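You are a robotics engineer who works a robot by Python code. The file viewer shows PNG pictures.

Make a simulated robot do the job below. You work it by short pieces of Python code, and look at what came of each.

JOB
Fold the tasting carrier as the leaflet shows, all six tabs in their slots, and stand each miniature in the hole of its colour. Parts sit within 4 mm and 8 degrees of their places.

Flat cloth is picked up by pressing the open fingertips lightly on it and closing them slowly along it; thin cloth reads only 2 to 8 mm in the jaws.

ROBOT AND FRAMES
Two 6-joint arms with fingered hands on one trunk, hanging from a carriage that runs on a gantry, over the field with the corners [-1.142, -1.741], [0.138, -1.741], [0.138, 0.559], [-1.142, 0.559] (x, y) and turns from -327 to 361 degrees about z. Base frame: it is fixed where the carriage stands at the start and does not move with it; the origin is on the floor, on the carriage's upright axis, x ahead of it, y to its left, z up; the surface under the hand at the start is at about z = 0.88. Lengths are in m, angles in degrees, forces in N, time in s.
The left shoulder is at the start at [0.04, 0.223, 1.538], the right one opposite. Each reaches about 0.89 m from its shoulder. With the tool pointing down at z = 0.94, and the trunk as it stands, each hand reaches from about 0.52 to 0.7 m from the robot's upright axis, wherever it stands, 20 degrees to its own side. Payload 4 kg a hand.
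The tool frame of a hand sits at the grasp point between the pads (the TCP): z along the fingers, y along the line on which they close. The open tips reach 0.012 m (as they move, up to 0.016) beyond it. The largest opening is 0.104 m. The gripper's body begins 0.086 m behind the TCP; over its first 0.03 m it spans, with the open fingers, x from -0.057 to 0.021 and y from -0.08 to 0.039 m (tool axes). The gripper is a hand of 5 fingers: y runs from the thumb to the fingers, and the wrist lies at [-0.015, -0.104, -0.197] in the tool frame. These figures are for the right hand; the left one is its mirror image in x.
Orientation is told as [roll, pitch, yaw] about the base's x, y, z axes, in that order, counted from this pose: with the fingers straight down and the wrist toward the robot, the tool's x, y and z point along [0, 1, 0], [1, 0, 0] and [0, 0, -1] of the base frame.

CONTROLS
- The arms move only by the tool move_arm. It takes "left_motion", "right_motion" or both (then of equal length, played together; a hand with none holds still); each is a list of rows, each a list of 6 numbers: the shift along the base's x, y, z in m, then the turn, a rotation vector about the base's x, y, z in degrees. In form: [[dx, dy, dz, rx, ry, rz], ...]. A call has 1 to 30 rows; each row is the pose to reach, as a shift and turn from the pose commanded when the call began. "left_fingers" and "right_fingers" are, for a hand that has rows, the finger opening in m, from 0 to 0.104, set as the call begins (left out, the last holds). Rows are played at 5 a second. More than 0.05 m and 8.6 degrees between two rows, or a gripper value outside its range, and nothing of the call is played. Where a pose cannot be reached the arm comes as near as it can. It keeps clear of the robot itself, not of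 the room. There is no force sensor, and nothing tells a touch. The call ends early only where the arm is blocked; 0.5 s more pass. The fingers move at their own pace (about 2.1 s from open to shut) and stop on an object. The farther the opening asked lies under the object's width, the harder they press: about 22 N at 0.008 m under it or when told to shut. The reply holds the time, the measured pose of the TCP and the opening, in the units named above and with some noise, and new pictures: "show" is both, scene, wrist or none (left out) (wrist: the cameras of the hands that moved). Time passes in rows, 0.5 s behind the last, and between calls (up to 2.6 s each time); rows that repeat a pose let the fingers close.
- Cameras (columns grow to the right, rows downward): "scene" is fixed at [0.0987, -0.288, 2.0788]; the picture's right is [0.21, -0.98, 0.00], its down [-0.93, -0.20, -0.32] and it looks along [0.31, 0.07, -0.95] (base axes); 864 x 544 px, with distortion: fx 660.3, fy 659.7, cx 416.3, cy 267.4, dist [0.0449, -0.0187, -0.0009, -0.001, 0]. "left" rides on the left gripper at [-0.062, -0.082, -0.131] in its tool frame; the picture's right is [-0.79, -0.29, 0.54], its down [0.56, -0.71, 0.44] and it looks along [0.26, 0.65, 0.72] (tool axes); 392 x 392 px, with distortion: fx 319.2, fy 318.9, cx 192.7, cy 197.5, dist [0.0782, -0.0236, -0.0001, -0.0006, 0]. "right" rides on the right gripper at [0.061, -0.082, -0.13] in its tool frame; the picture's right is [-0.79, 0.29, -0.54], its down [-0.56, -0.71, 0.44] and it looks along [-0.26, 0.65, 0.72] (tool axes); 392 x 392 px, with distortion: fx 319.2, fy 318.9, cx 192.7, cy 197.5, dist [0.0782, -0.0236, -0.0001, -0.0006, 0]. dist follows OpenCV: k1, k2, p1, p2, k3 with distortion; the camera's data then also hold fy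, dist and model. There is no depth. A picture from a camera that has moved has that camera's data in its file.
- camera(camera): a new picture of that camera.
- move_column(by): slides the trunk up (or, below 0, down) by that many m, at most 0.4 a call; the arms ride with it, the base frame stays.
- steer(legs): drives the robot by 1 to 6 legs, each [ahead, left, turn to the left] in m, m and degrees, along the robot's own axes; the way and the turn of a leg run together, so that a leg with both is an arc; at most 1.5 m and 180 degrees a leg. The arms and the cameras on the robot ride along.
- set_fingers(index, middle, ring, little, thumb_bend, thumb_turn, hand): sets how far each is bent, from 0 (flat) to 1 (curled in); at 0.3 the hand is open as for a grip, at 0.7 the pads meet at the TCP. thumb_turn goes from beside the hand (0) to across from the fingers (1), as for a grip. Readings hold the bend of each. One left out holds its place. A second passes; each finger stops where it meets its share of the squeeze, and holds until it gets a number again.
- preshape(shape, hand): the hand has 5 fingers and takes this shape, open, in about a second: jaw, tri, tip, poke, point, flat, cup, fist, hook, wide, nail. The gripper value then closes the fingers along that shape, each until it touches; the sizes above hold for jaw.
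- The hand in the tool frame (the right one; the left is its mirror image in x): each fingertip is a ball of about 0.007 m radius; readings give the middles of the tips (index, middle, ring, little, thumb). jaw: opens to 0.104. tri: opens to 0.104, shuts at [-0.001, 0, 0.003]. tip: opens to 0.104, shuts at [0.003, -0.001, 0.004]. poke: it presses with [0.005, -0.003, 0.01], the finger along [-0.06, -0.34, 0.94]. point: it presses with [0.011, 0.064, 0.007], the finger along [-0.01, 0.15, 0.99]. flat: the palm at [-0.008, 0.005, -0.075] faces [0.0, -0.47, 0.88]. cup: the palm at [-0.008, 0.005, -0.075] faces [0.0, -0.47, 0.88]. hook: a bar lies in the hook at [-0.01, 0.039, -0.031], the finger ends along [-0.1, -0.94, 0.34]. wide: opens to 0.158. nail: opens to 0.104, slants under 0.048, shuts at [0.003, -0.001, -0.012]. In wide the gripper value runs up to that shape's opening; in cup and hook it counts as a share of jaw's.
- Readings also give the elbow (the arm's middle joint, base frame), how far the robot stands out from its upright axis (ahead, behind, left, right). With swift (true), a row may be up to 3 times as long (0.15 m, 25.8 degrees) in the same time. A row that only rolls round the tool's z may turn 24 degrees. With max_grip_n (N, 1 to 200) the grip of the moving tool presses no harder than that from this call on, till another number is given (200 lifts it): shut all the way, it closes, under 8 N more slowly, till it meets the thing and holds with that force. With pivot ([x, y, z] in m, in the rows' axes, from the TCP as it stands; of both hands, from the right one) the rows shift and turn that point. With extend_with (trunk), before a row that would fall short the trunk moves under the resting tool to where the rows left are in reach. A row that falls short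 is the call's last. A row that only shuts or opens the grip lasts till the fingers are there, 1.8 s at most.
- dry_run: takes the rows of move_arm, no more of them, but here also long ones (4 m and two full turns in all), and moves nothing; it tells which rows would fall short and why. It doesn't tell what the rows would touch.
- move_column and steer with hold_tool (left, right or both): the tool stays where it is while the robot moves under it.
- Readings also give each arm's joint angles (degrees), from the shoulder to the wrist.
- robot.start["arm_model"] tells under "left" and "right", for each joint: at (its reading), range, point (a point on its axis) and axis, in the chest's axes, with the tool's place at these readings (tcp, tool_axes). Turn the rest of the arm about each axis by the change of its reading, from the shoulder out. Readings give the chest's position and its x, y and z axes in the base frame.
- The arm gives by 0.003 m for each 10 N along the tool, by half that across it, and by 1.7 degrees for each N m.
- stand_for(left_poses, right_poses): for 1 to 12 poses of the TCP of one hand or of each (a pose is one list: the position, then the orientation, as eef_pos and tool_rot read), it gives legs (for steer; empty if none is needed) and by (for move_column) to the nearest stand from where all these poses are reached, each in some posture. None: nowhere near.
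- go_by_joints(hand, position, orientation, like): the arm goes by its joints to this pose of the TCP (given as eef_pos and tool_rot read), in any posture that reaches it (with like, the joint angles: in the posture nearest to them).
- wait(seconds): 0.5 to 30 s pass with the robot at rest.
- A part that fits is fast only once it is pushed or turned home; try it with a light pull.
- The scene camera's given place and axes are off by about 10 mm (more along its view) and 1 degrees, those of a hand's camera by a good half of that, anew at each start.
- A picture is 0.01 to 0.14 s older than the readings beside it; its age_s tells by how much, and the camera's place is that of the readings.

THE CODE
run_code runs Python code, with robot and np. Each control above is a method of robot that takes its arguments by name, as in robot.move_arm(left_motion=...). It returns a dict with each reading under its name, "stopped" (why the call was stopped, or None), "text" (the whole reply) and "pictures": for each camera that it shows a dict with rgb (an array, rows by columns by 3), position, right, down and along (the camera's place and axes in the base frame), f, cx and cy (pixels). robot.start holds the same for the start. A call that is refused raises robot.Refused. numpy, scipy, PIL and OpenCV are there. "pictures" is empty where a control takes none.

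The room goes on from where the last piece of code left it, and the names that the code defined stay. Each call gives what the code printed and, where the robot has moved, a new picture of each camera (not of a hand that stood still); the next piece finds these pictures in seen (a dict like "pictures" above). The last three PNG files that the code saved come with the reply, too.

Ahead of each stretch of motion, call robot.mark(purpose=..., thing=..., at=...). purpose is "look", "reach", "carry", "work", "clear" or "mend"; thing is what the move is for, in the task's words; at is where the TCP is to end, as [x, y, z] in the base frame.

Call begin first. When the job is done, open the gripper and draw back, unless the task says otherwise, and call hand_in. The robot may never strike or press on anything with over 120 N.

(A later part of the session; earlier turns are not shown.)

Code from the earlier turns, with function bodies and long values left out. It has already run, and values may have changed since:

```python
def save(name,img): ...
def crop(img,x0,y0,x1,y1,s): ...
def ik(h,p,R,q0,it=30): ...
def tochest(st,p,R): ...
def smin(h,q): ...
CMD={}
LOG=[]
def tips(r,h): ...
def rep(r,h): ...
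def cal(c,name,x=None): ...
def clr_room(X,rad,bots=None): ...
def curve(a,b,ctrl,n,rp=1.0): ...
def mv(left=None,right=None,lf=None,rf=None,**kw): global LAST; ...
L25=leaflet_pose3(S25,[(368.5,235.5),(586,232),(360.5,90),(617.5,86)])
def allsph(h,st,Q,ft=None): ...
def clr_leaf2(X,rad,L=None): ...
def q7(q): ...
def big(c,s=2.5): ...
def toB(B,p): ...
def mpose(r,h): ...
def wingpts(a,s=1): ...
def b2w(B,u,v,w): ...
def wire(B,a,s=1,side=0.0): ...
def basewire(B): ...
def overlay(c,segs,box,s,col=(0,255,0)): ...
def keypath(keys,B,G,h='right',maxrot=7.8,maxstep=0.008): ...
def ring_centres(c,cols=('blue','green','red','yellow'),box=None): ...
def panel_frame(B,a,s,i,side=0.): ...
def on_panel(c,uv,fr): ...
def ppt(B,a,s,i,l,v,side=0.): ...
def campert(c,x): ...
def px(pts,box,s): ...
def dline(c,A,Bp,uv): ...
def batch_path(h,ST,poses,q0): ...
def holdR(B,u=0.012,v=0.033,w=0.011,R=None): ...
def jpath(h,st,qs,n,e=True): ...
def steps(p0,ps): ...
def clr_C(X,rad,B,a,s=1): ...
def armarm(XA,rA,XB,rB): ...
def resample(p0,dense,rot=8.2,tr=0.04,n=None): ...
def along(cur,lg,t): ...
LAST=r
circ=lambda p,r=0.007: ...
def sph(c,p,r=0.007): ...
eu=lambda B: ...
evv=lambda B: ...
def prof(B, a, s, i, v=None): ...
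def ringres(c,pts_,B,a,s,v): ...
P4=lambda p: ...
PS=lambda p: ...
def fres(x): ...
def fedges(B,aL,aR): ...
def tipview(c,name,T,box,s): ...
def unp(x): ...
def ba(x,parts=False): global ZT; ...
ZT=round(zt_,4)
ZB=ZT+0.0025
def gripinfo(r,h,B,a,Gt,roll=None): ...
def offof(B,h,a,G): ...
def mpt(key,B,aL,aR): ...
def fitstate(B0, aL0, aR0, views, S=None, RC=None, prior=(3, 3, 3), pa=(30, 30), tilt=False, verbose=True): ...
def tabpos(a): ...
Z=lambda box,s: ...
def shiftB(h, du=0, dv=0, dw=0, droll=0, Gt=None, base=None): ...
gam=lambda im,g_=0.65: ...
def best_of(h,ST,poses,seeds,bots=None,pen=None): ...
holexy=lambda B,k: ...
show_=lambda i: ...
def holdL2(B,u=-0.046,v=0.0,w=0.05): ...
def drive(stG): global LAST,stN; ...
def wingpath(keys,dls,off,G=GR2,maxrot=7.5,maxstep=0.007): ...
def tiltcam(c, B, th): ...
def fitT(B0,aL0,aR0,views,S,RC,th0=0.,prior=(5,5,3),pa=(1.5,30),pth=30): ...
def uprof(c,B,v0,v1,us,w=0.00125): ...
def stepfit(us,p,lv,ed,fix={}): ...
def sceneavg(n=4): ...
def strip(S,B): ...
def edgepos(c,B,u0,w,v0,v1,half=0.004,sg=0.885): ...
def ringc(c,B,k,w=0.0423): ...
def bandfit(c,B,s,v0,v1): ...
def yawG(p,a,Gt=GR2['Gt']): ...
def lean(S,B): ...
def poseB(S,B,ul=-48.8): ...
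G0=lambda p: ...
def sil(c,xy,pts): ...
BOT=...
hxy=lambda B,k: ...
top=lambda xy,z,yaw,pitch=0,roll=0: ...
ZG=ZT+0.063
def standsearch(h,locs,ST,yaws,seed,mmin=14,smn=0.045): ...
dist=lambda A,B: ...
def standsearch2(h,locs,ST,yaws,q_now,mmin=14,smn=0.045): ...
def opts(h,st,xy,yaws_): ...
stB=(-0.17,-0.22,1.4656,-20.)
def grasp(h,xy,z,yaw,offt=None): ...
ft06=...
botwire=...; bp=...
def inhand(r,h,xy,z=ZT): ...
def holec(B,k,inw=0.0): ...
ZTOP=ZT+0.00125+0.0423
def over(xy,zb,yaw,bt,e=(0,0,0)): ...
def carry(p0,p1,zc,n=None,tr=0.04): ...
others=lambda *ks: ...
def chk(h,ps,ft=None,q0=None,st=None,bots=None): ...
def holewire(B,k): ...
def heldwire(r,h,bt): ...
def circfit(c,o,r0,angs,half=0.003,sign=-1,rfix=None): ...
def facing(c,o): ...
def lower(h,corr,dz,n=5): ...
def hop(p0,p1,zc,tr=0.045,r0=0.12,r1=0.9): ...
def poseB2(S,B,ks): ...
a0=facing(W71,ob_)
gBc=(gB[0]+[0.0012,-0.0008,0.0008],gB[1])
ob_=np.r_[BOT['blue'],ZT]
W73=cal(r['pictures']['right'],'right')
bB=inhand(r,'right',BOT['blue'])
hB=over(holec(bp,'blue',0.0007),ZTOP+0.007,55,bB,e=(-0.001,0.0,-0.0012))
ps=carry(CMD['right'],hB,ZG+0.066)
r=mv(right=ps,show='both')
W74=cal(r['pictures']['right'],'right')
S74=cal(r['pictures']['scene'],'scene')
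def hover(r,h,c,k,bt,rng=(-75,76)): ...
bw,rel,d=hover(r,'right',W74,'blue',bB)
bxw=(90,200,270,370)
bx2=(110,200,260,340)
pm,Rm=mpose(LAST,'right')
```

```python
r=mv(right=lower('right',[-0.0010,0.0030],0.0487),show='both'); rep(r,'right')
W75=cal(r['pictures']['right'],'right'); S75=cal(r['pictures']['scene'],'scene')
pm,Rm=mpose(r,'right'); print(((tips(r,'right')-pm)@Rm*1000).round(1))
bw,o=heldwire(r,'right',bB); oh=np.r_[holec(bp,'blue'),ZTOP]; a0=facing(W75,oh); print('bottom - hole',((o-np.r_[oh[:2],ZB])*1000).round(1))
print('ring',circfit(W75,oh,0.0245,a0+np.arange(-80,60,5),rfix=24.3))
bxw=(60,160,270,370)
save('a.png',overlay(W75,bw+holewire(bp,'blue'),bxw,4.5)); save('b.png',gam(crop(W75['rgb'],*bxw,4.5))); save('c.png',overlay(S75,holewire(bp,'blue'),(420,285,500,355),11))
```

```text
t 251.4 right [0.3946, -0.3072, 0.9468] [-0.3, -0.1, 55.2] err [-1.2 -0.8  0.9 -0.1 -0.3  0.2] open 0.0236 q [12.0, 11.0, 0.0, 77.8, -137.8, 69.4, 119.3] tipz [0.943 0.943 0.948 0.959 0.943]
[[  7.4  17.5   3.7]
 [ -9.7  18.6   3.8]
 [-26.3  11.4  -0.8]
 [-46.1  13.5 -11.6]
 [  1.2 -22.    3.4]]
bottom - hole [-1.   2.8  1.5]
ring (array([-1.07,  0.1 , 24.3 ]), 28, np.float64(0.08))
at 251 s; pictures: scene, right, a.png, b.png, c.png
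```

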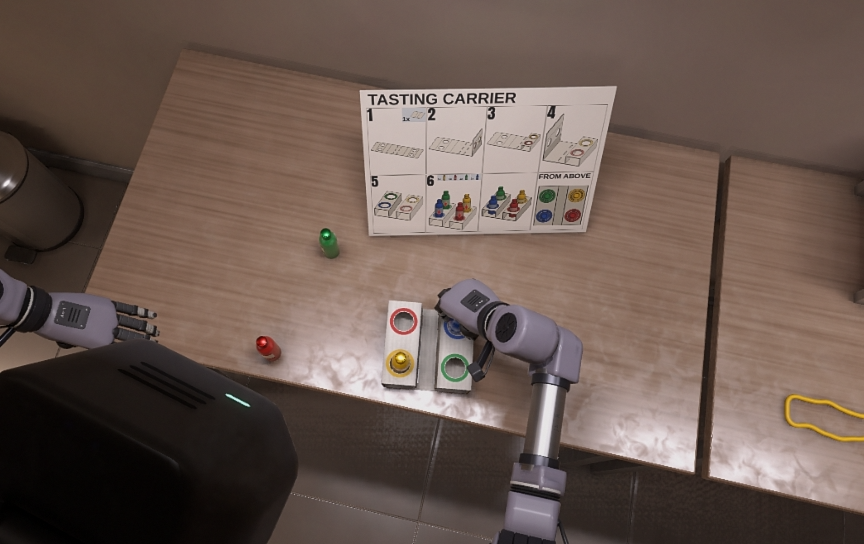

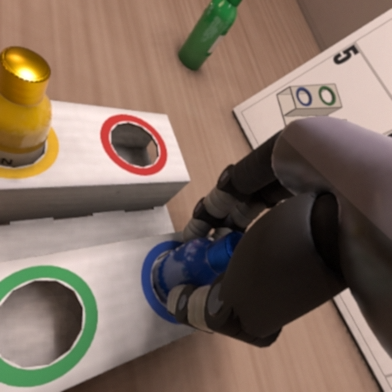

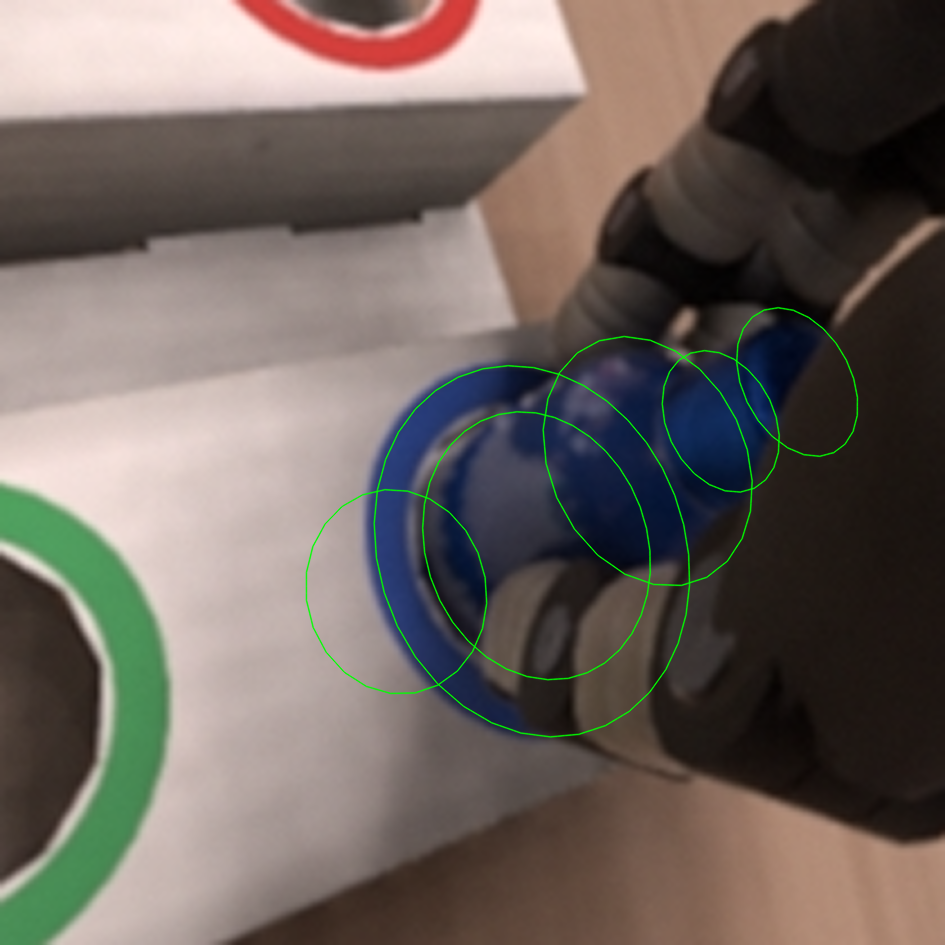

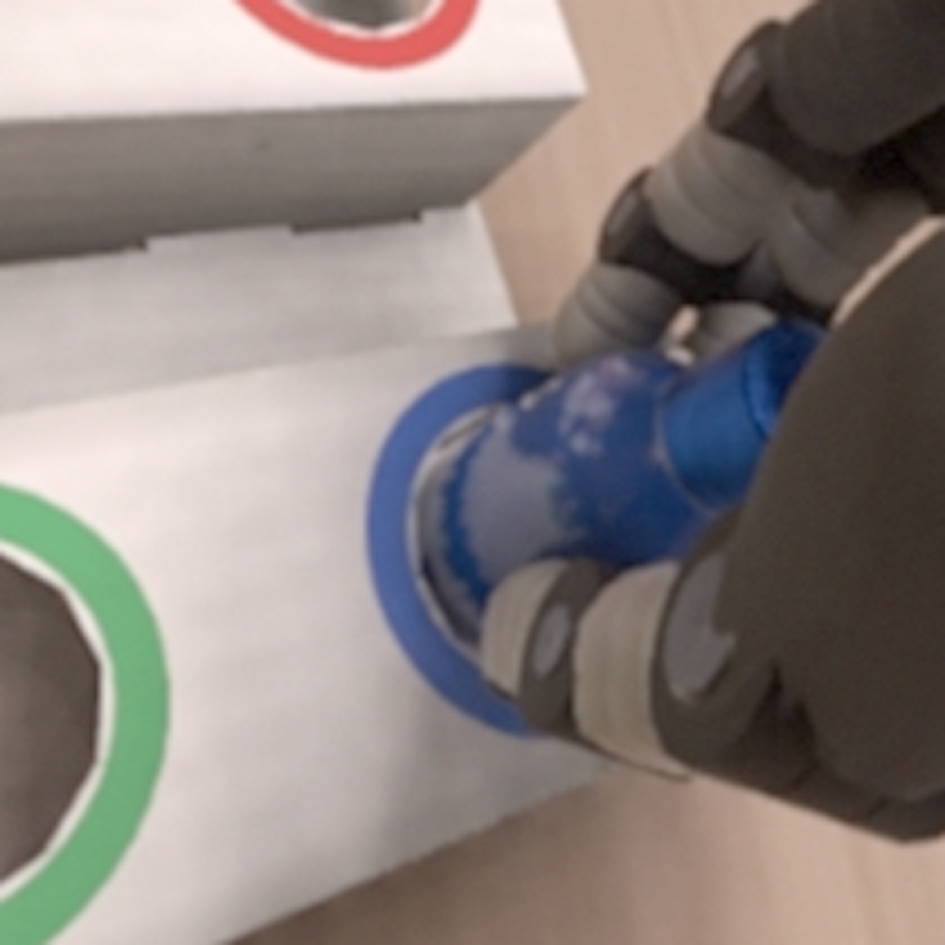

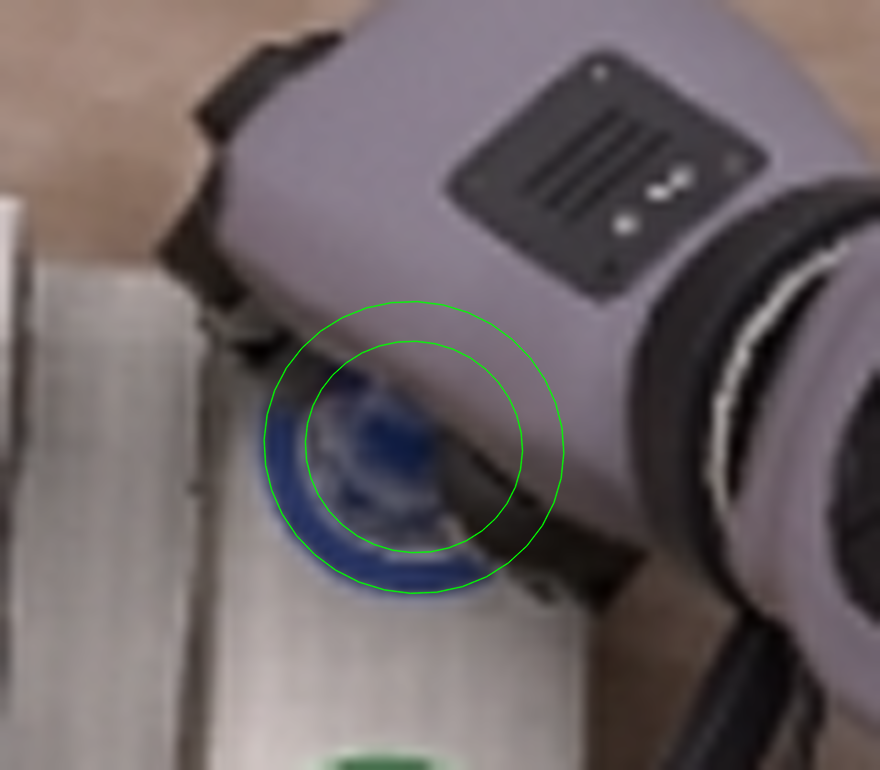

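```python
BOT['blue']=holec(bp,'blue')
ft06L=ft06*[-1,1,1]
print(L25[1][0].round(3))
for st in ((-0.17,-0.22,1.4656,-20.),(-0.19,-0.2,1.4656,-22.)):
  print(st)
  for k,xy,yy in (('red',BOT['red'],(-108,)),('hr',holec(bp,'red'),(-100,-90,-80)),('green',BOT['green'],(-70,-60,-50,-40)),('hg',holec(bp,'green'),(-100,-90,-80,-70))):
    for yw_ in yy:
        sd=np.array([10,20,70,-125,65,np.clip(165+(yw_-st[3]),30,160)],float)
        q,ok=ik('left',*tochest(st,*grasp('left',xy,ZG,yw_)),sd,40); q2,ok2=ik('left',*tochest(st,*grasp('left',xy,ZG+0.07,yw_)),q,40)
        X,rad=allsph('left',st,np.array([q,q2]),ft06L); kk={'hr':'red','hg':'green'}.get(k,k); bo=others(kk)
        if k in('green','hg'): bo['red']=holec(bp,'red')
        Pq,t,n_,up=L25[1]; dl=np.array([clr_leaf2(X[:1,i:i+1],rad[i:i+1])[0] for i in range(len(rad))])
        print(' ',k,yw_,ok,ok2,q.round(),'smin',round(smin('left',q),3),'leaf',clr_leaf2(X,rad).round(3),dl.argmin(),'room',clr_room(X,rad,bo).round(3))
```

```text
[[ 0.546 -0.106  0.883]
 [ 0.647 -0.516  0.883]
 [ 0.693 -0.07   1.145]
 [ 0.795 -0.48   1.145]]
(-0.17, -0.22, 1.4656, -20.0)
  red -108 True True [  -3.   41.   74. -100.   83.   74.] smin 0.098 leaf [0.232 0.263] 15 room [0.047 0.117]
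  hr -100 True True [  24.   14.   58. -130.   82.   88.] smin 0.098 leaf [0.158 0.193] 15 room [0.017 0.043]
  hr -90 True True [  20.   14.   63. -130.   77.   97.] smin 0.105 leaf [0.151 0.186] 15 room [0.023 0.044]
  hr -80 True True [  17.   14.   68. -131.   72.  108.] smin 0.107 leaf [0.144 0.179] 15 room [0.024 0.046]
  green -70 True True [  33.   29.   33. -115.   66.   90.] smin 0.057 leaf [0.034 0.055] 15 room [0.047 0.117]
  green -60 True True [  28.   29.   41. -116.   61.  103.] smin 0.07 leaf [0.037 0.059] 18 room [0.047 0.117]
  green -50 True True [  23.   30.   49. -119.   56.  116.] smin 0.076 leaf [0.039 0.064] 18 room [0.047 0.117]
  green -40 True True [  20.   30.   55. -124.   52.  131.] smin 0.077 leaf [0.044 0.067] 13 room [0.047 0.117]
  hg -100 True True [  19.    1.   68. -142.   82.   96.] smin 0.112 leaf [0.228 0.258] 4 room [0.019 0.046]
  hg -90 True True [  16.    1.   72. -144.   77.  105.] smin 0.115 leaf [0.225 0.26 ] 15 room [0.016 0.045]
  hg -80 True True [  13.    0.   77. -147.   72.  115.] smin 0.116 leaf [0.219 0.254] 15 room [0.016 0.045]
  hg -70 True True [  10.   -1.   81. -151.   68.  125.] smin 0.114 leaf [0.214 0.249] 15 room [0.005 0.039]
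(-0.19, -0.2, 1.4656, -22.0)
  red -108 True True [  -1.   40.   72. -101.   83.   75.] smin 0.099 leaf [0.232 0.263] 15 room [0.047 0.117]
  hr -100 True True [  27.   14.   53. -130.   80.   87.] smin 0.09 leaf [0.158 0.193] 15 room [0.017 0.043]
  hr -90 True True [  23.   14.   59. -130.   75.   97.] smin 0.098 leaf [0.151 0.186] 15 room [0.023 0.044]
  hr -80 True True [  20.   14.   64. -131.   71.  108.] smin 0.102 leaf [0.144 0.179] 15 room [0.024 0.046]
  green -70 True True [  37.   29.   26. -115.   64.   88.] smin 0.046 leaf [0.034 0.055] 15 room [0.047 0.117]
  green -60 True True [  31.   29.   37. -116.   59.  102.] smin 0.062 leaf [0.037 0.059] 18 room [0.047 0.117]
  green -50 True True [  26.   29.   44. -119.   55.  116.] smin 0.071 leaf [0.039 0.064] 18 room [0.047 0.117]
  green -40 True True [  23.   29.   51. -125.   50.  131.] smin 0.073 leaf [0.044 0.067] 13 room [0.047 0.117]
  hg -100 True True [  23.    1.   62. -142.   79.   96.] smin 0.104 leaf [0.228 0.257] 4 room [0.019 0.046]
  hg -90 True True [  19.    1.   67. -143.   75.  106.] smin 0.109 leaf [0.225 0.26 ] 15 room [0.016 0.045]
  hg -80 True True [  16.    1.   72. -146.   70.  116.] smin 0.111 leaf [0.219 0.254] 15 room [0.016 0.045]
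  hg -70 True True [  14.   -0.   77. -151.   67.  126.] smin 0.111 leaf [0.214 0.249] 15 room [0.005 0.039]
at 251 s; pictures: none, as the robot has not moved
```

```python
p,R=CMD['right']; upR=(p+[0,-0.012,0.09],R)
psR=[CMD['right']]+curve(CMD['right'],upR,[p+[0,0,0.07]],5)
robot.mark(purpose='clear',thing='blue miniature',at=[float(x) for x in upR[0]])
r=mv(right=psR,left=[CMD['left']]*len(psR),rf=0.055,lf=0.058); rep(r,'right')
gR_=grasp('left',BOT['red'],ZG,-108)
robot.mark(purpose='reach',thing='red miniature',at=[float(x) for x in gR_[0]])
r=drive(stB)
S76=sceneavg(); V76=cal(robot.camera(camera='left')['pictures']['left'],'left')
print(poseB2(S76,bp,('red','green')))
save('a.png',overlay(V76,botwire(BOT['red']),(0,0,392,392),2.5))
save('b.png',overlay(S76,botwire(holec(bp,'yellow'),ZB)[3:]+botwire(holec(bp,'blue'),ZB)[3:],(375,295,505,415),8))
```

```text
t 254.3 right [0.3949, -0.3184, 1.0361] [-0.3, 0.0, 55.2] err [-0.9  0.   0.2 -0.2 -0.2  0.2] open 0.0545 q [14.6, 15.0, 0.0, 90.9, -136.5, 81.6, 129.5] tipz [1.032 1.033 1.036 1.048 1.033]
None [-0.1658, -0.222, -19.8] [ -0.166  -0.218   1.465 -19.877]
t 256.1 right [0.2486, -0.5538, 1.0361] [-0.5, 0.1, 32.6] err [ 1.  -0.5  1.  -0.5 -0.2  0.2] open 0.0545 q [14.6, 15.0, 0.0, 90.8, -136.5, 81.5, 129.4] tipz [1.032 1.033 1.036 1.048 1.033]
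t 256.1 left [0.29, 0.0141, 1.0246] [0.0, 0.3, -108.0] err [ 2.6  2.   2.   0.3 -0.1 -0.1] open 0.0588 q [-4.6, 50.3, 0.0, 86.0, -92.5, 85.0, 84.8] tipz [1.02  1.02  1.025 1.036 1.022]
(array([  0.353,  -0.267, -82.017]), {'red': array([-48.91,  38.25]), 'green': array([ 48.34, -38.21])})
at 256 s; pictures: scene, right, left, a.png, b.png
```

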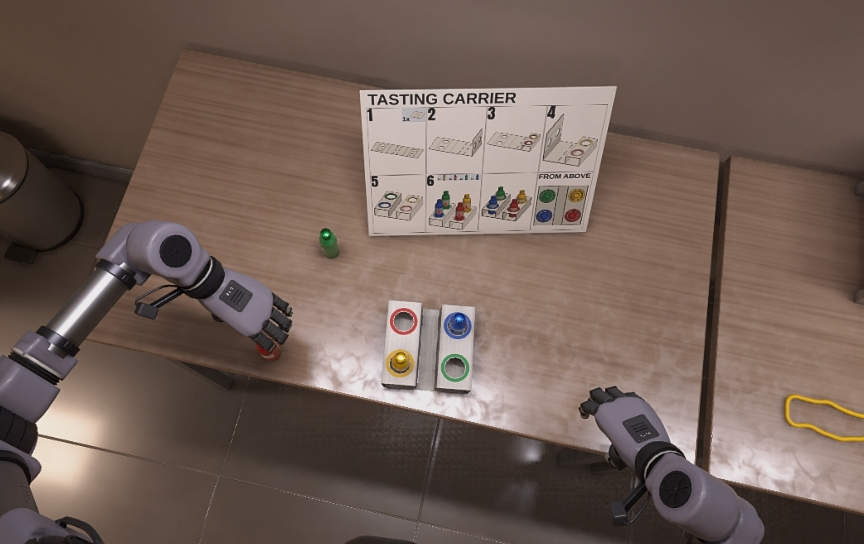

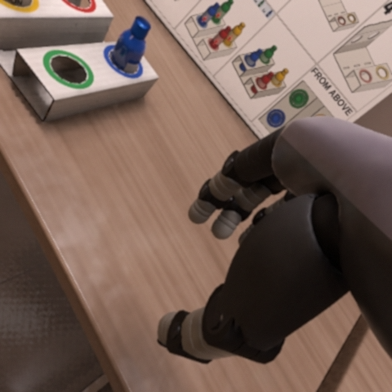

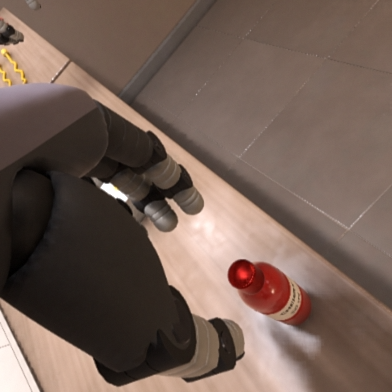

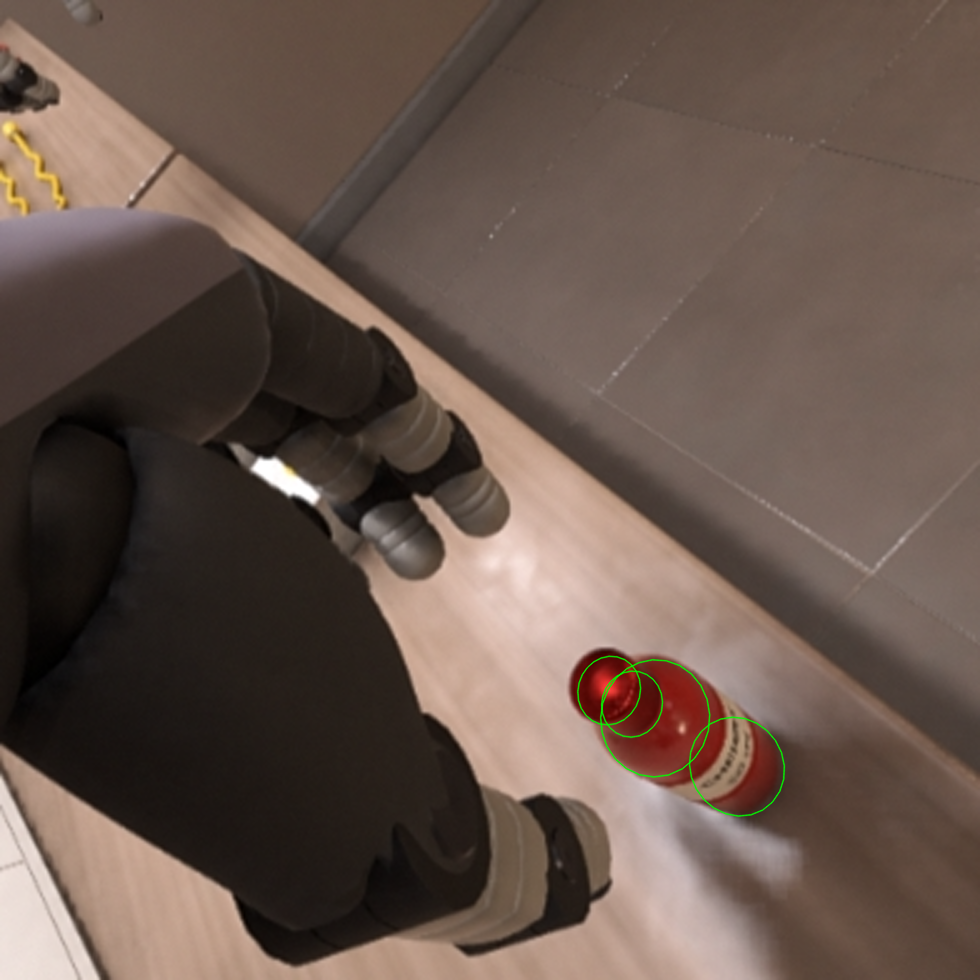

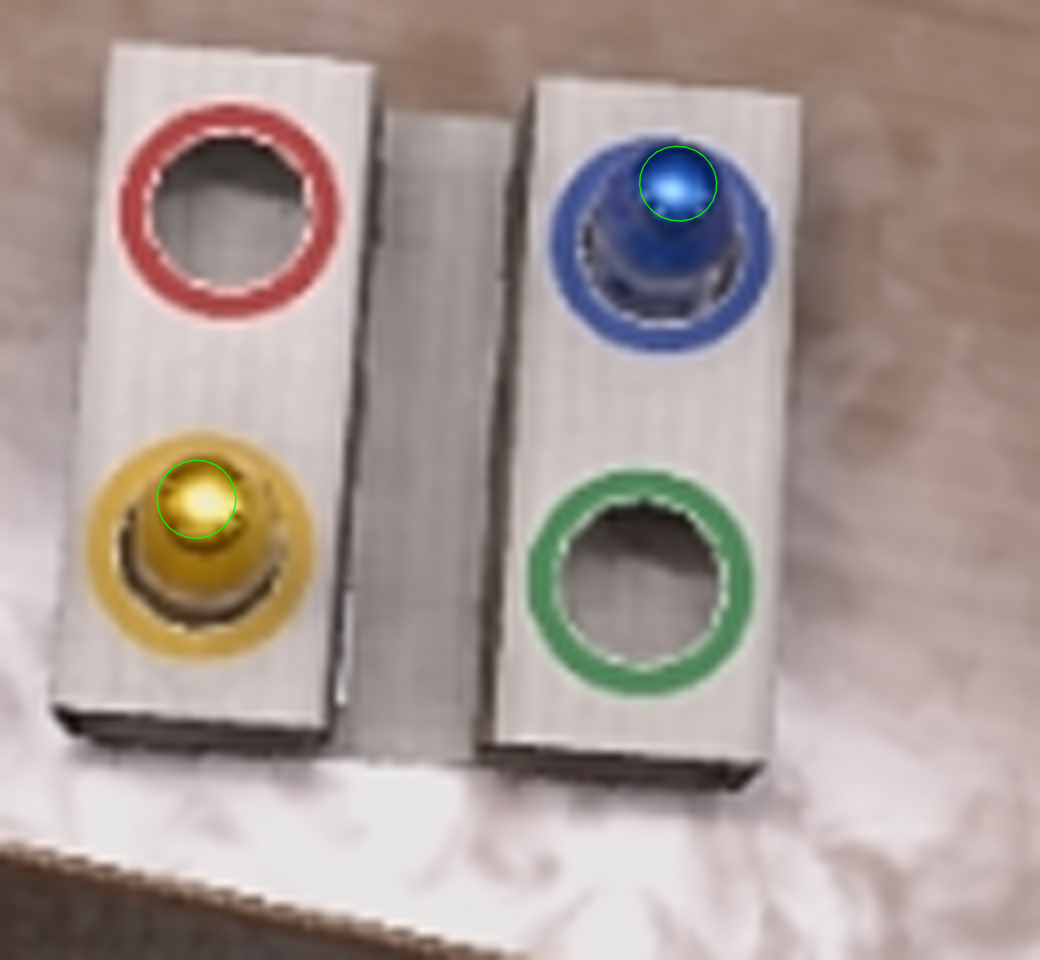

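```python
ob_=np.r_[BOT['red'],ZT]; a0=facing(V76,ob_); print(circfit(V76,ob_,0.0153,a0+np.arange(-70,71,5),rfix=15.3))
gRc=(gR_[0]+[-0.0020,-0.0020,-0.0012],gR_[1])
ps=curve(CMD['left'],gRc,[gRc[0]+[0,0,0.06]],5); print(steps(CMD['left'],ps))
r=mv(left=ps,show='wrist'); rep(r,'left'); V77=cal(r['pictures']['left'],'left')
f_=circfit(V77,ob_,0.0153,a0+np.arange(-70,71,5),rfix=15.3); bt=inhand(r,'left',BOT['red']+f_[0][:2]/1000); print(f_,bt.round(4))
save('a.png',overlay(V77,botwire(BOT['red']),(0,0,392,392),2.5))
if abs(bt[0]-0.0015)<0.0028 and abs(bt[1]-0.001)<0.004:
    r=mv(left=[gRc],lf=0.021,max_grip_n=12,show='wrist'); rep(r,'left'); V78=cal(r['pictures']['left'],'left')
    pm,Rm=mpose(r,'left'); print(((tips(r,'left')-pm)@Rm*1000).round(1))
    bRd=inhand(r,'left',BOT['red']); print(bRd.round(4),circfit(V78,ob_,0.0153,a0+np.arange(-70,71,5),rfix=15.3))
    save('b.png',overlay(V78,botwire(BOT['red']),(0,0,392,392),2.5))
```

```text
(array([ 0.67, -1.72, 15.3 ]), 29, np.float64(0.24))
(np.float64(0.022), np.float64(0.0))
t 257.6 left [0.2854, 0.0102, 0.9444] [0.0, 0.3, -108.0] err [ 3.5  0.8  2.2  0.3 -0.1 -0. ] open 0.0588 q [-3.6, 41.3, 0.0, 75.3, -100.5, 83.2, 74.9] tipz [0.94  0.94  0.945 0.956 0.942]
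(array([-0.5 ,  0.15, 15.3 ]), 29, np.float64(0.23)) [-0.001  0.001  0.064]
t 259.8 left [0.2858, 0.0111, 0.9443] [0.0, 0.2, -108.0] err [ 3.9  1.7  2.1  0.2 -0.1 -0. ] open 0.0231 q [-3.6, 41.4, 0.0, 75.1, -100.4, 83.2, 74.7] tipz [0.94  0.941 0.944 0.956 0.941]
[[ -6.2  19.    4.2]
 [ 10.1  20.2   3.5]
 [ 26.8  12.9   0.3]
 [ 46.2  14.2 -12.1]
 [ -0.1 -21.1   3.4]]
[-0.     0.002  0.064] (array([ 0.61,  0.99, 15.3 ]), 29, np.float64(0.29))
at 260 s; pictures: scene, left, a.png, b.png
```

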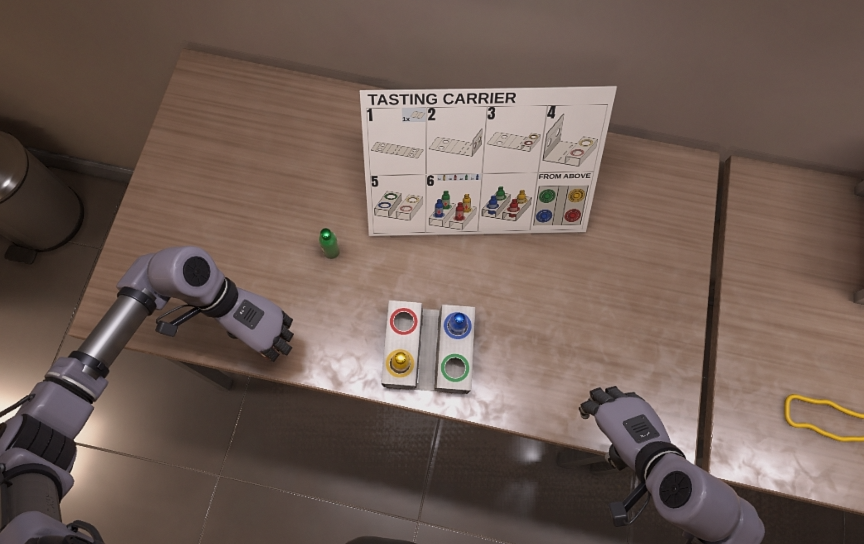

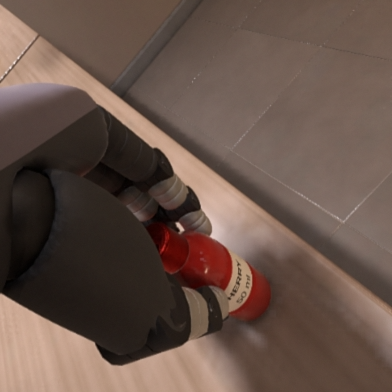

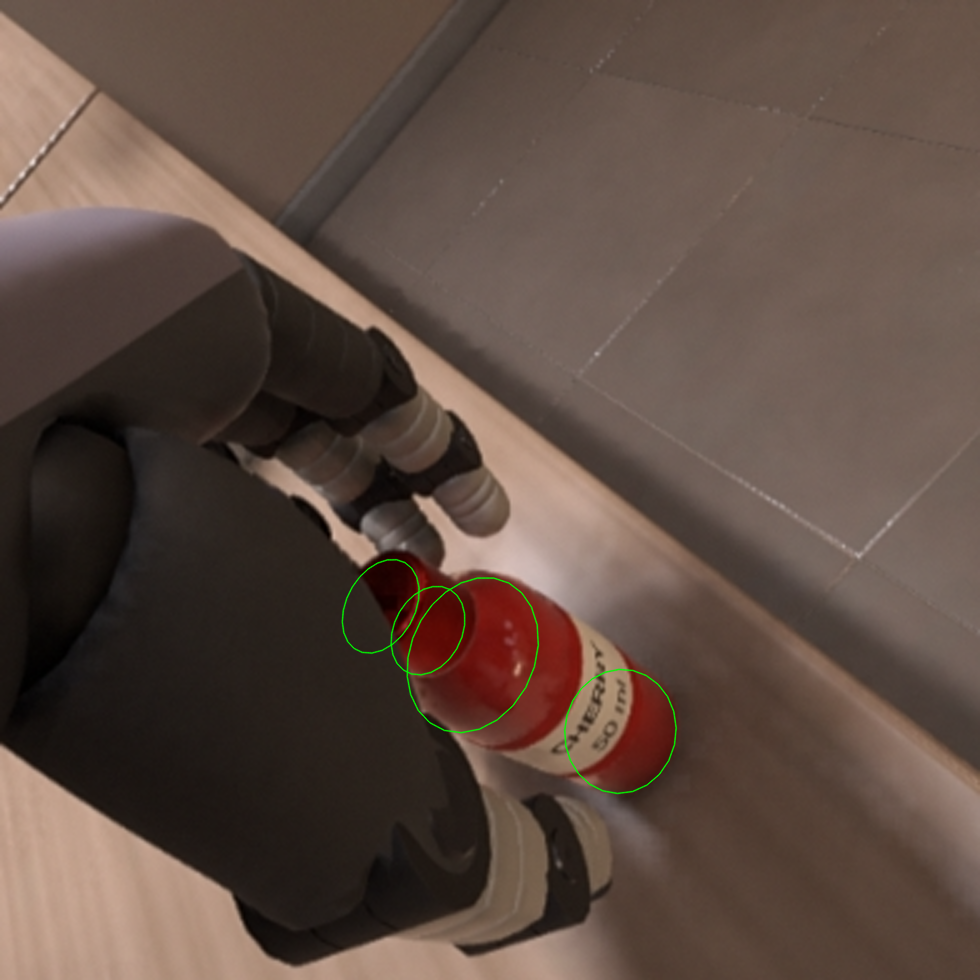

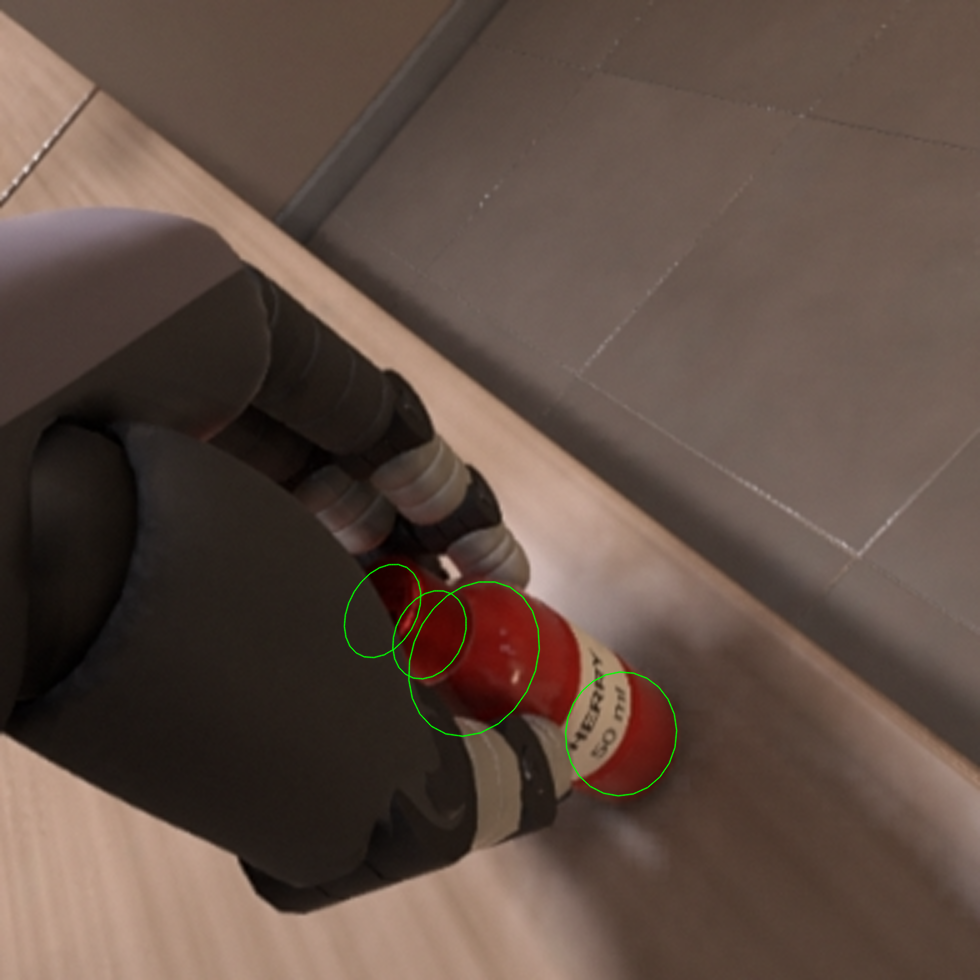

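```python
bRd=inhand(r,'left',BOT['red']+[0.0006,0.001])
hR_=over(holec(bp,'red',0.0007),ZTOP+0.007,-92,bRd,e=(0.003,0.0015,0.0015))
ps=carry(CMD['left'],hR_,ZG+0.066); print(len(ps),steps(CMD['left'],ps))
bb=np.array([p+R@bRd for p,R in ps]); print((toB(bp,bb)*1000).round(0)); dmin={k:np.linalg.norm(bb[:,:2]-v,axis=1).min().round(3) for k,v in others('red').items()}; print(dmin)
Q,X,rad=chk('left',ps+[(hR_[0]-[0,0,0.048],hR_[1])],ft06L,bots=others('red'))
assert min(dmin.values())>0.06 and clr_room(X,rad,others('red')).min()>0.012
robot.mark(purpose='carry',thing='red miniature',at=[float(x) for x in hR_[0]-[0,0,0.048]])
r=mv(left=ps,show='both'); rep(r,'left')
V79=cal(r['pictures']['left'],'left'); S79=cal(r['pictures']['scene'],'scene')
pm,Rm=mpose(r,'left'); print(((tips(r,'left')-pm)@Rm*1000).round(1))
bw,rel,d=hover(r,'left',V79,'red',bRd)
bxl=(140,190,320,360)
save('a.png',overlay(V79,bw+holewire(bp,'red'),bxl,5)); save('b.png',gam(crop(V79['rgb'],*bxl,5))); save('c.png',overlay(S79,bw[:1]+holewire(bp,'red'),(365,285,445,355),11))
```

```text
10 (np.float64(0.038), np.float64(2.6))
[[-283.  -32.   15.]
 [-276.  -30.   39.]
 [-252.  -23.   57.]
 [-219.  -14.   64.]
 [-183.   -4.   67.]
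 [-146.    7.   67.]
 [-112.   17.   66.]
 [ -82.   25.   64.]
 [ -58.   32.   60.]
 [ -47.   35.   48.]]
{'green': np.float64(0.179), 'blue': np.float64(0.095), 'yellow': np.float64(0.071)}
left ok True q end [  20.   14.   64. -130.   79.   97.] min j2 14.0 marg 26.0 room [ 64.  88. 106. 109.  80.  52.  33.  31.  40.  33.  18.] leaf 155.0
t 262.3 left [0.3834, -0.2128, 0.9943] [-0.2, 0.3, -92.4] err [ 2.2  2.6  1.   0.3  0.2 -0.4] open 0.0224 q [21.2, 15.3, 0.0, 71.9, -129.9, 85.6, 102.6] tipz [0.989 0.991 0.994 1.006 0.99 ]
[[ -6.6  19.    5.3]
 [ 10.1  20.2   3.5]
 [ 26.8  12.9   0.3]
 [ 46.2  14.2 -12.1]
 [  0.  -22.5   4.1]]
by readings [-0.9  0.7  6.5] ring (array([-1.06, -0.52, 24.78]), 31, np.float64(0.06)) bottle (array([ 2.51, -0.94, 15.3 ]), 29, np.float64(0.13)) -> bottle-hole xy [2.6 0.3] uv [0.1 2.6]
at 262 s; pictures: scene, left, a.png, b.png, c.png
```

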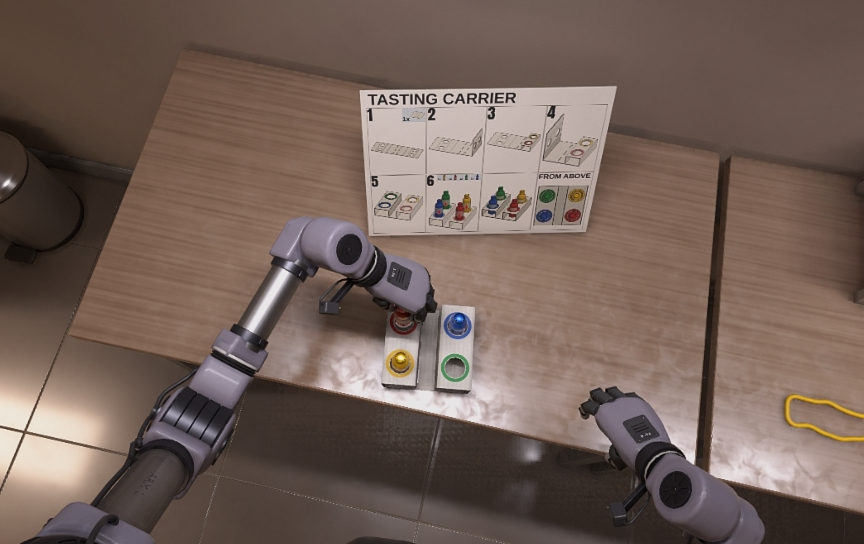

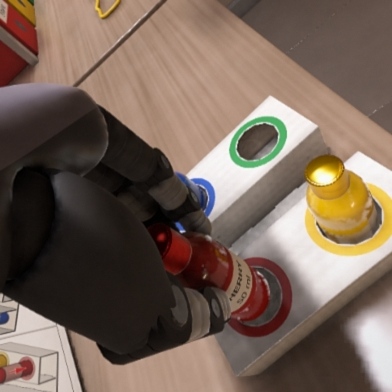

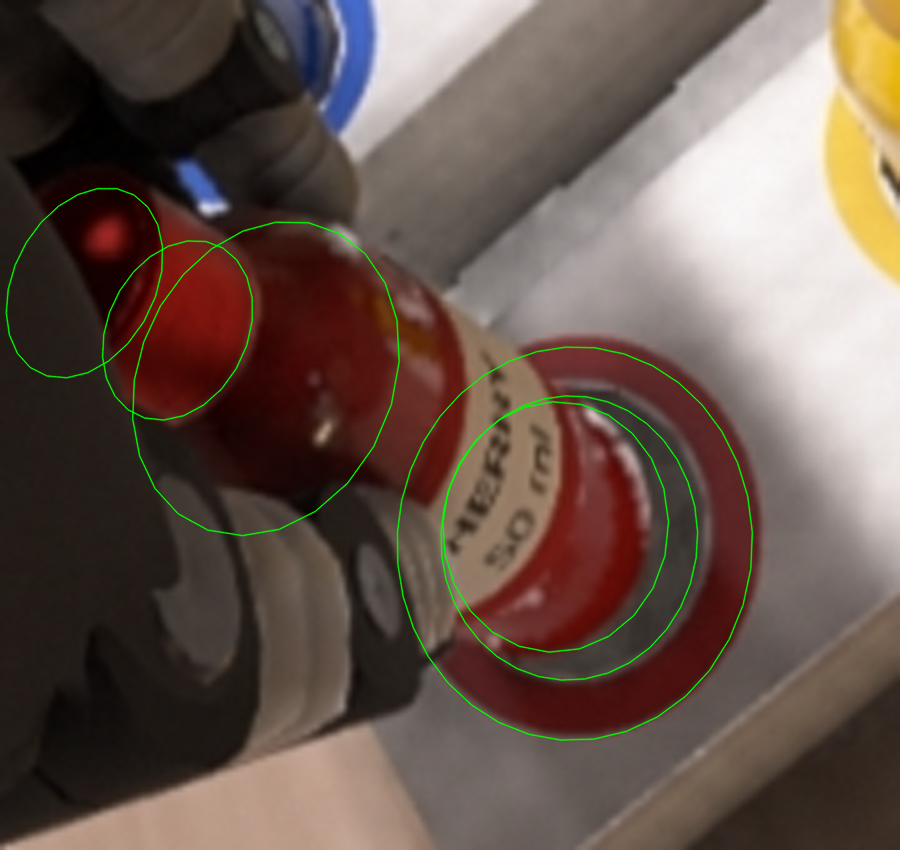

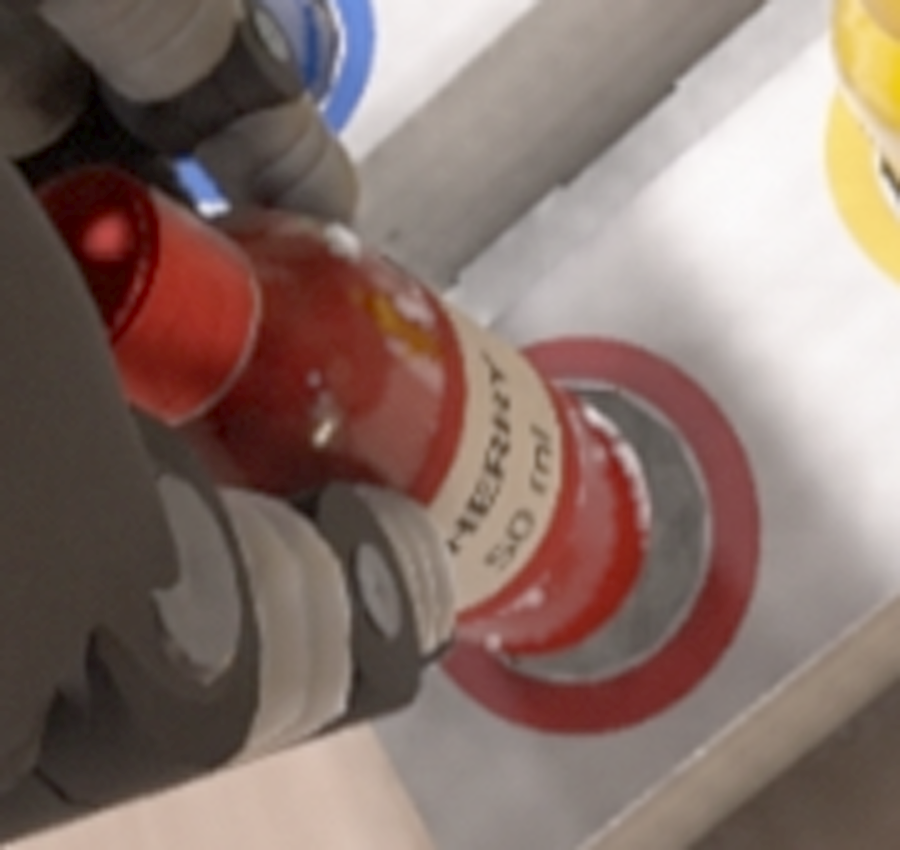

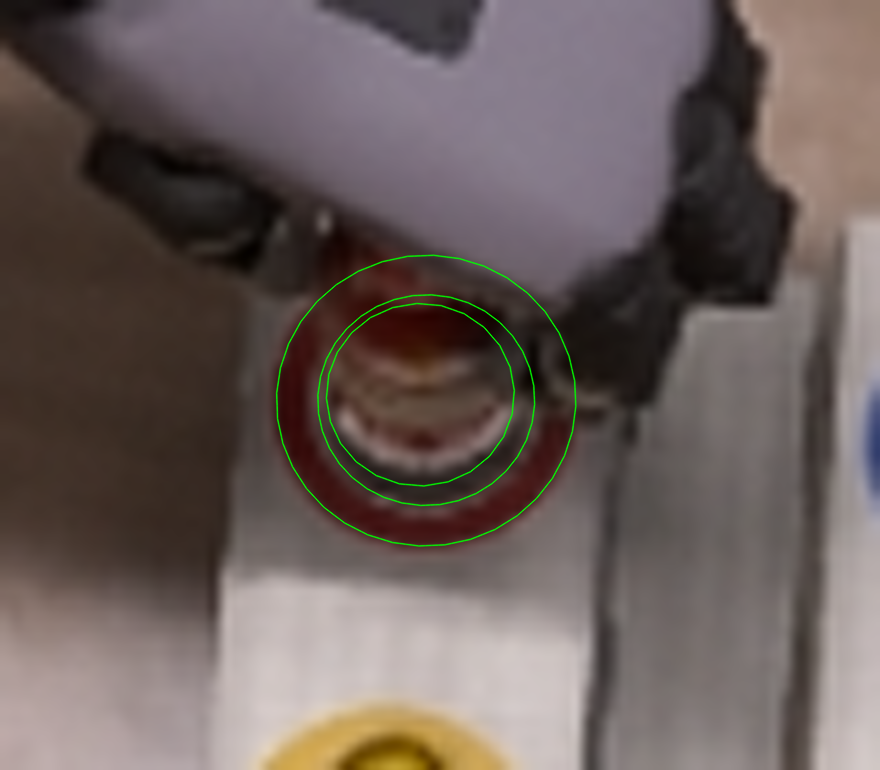

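```python
r=mv(left=lower('left',[-0.0019,-0.0015],0.0484),show='both'); rep(r,'left')
V80=cal(r['pictures']['left'],'left'); S80=cal(r['pictures']['scene'],'scene')
pm,Rm=mpose(r,'left'); print(((tips(r,'left')-pm)@Rm*1000).round(1))
bw,o=heldwire(r,'left',bRd); oh=np.r_[holec(bp,'red'),ZTOP]; a0=facing(V80,oh); print('bottom - hole',((o-np.r_[oh[:2],ZB])*1000).round(1))
print('ring',circfit(V80,oh,0.0247,a0+np.arange(-60,80,5),rfix=24.7))
bxl=(120,150,330,360)
save('a.png',overlay(V80,bw+holewire(bp,'red'),bxl,4.5)); save('b.png',gam(crop(V80['rgb'],*bxl,4.5))); save('c.png',overlay(S80,holewire(bp,'red'),(365,285,445,355),11))
```

```text
t 263.9 left [0.3819, -0.2149, 0.9478] [-0.2, 0.3, -92.4] err [ 2.6  2.   2.9  0.3  0.2 -0.4] open 0.0224 q [20.8, 13.7, 0.0, 63.8, -130.5, 79.5, 96.5] tipz [0.942 0.944 0.947 0.96  0.944]
[[ -6.6  19.    5.3]
 [ 10.1  20.2   3.5]
 [ 26.8  12.9   0.3]
 [ 46.2  14.2 -12.1]
 [  0.  -22.5   4.1]]
bottom - hole [-2.4 -1.4  1. ]
ring (array([-2.25, -0.43, 24.7 ]), 28, np.float64(0.18))
at 264 s; pictures: scene, left, a.png, b.png, c.png
```

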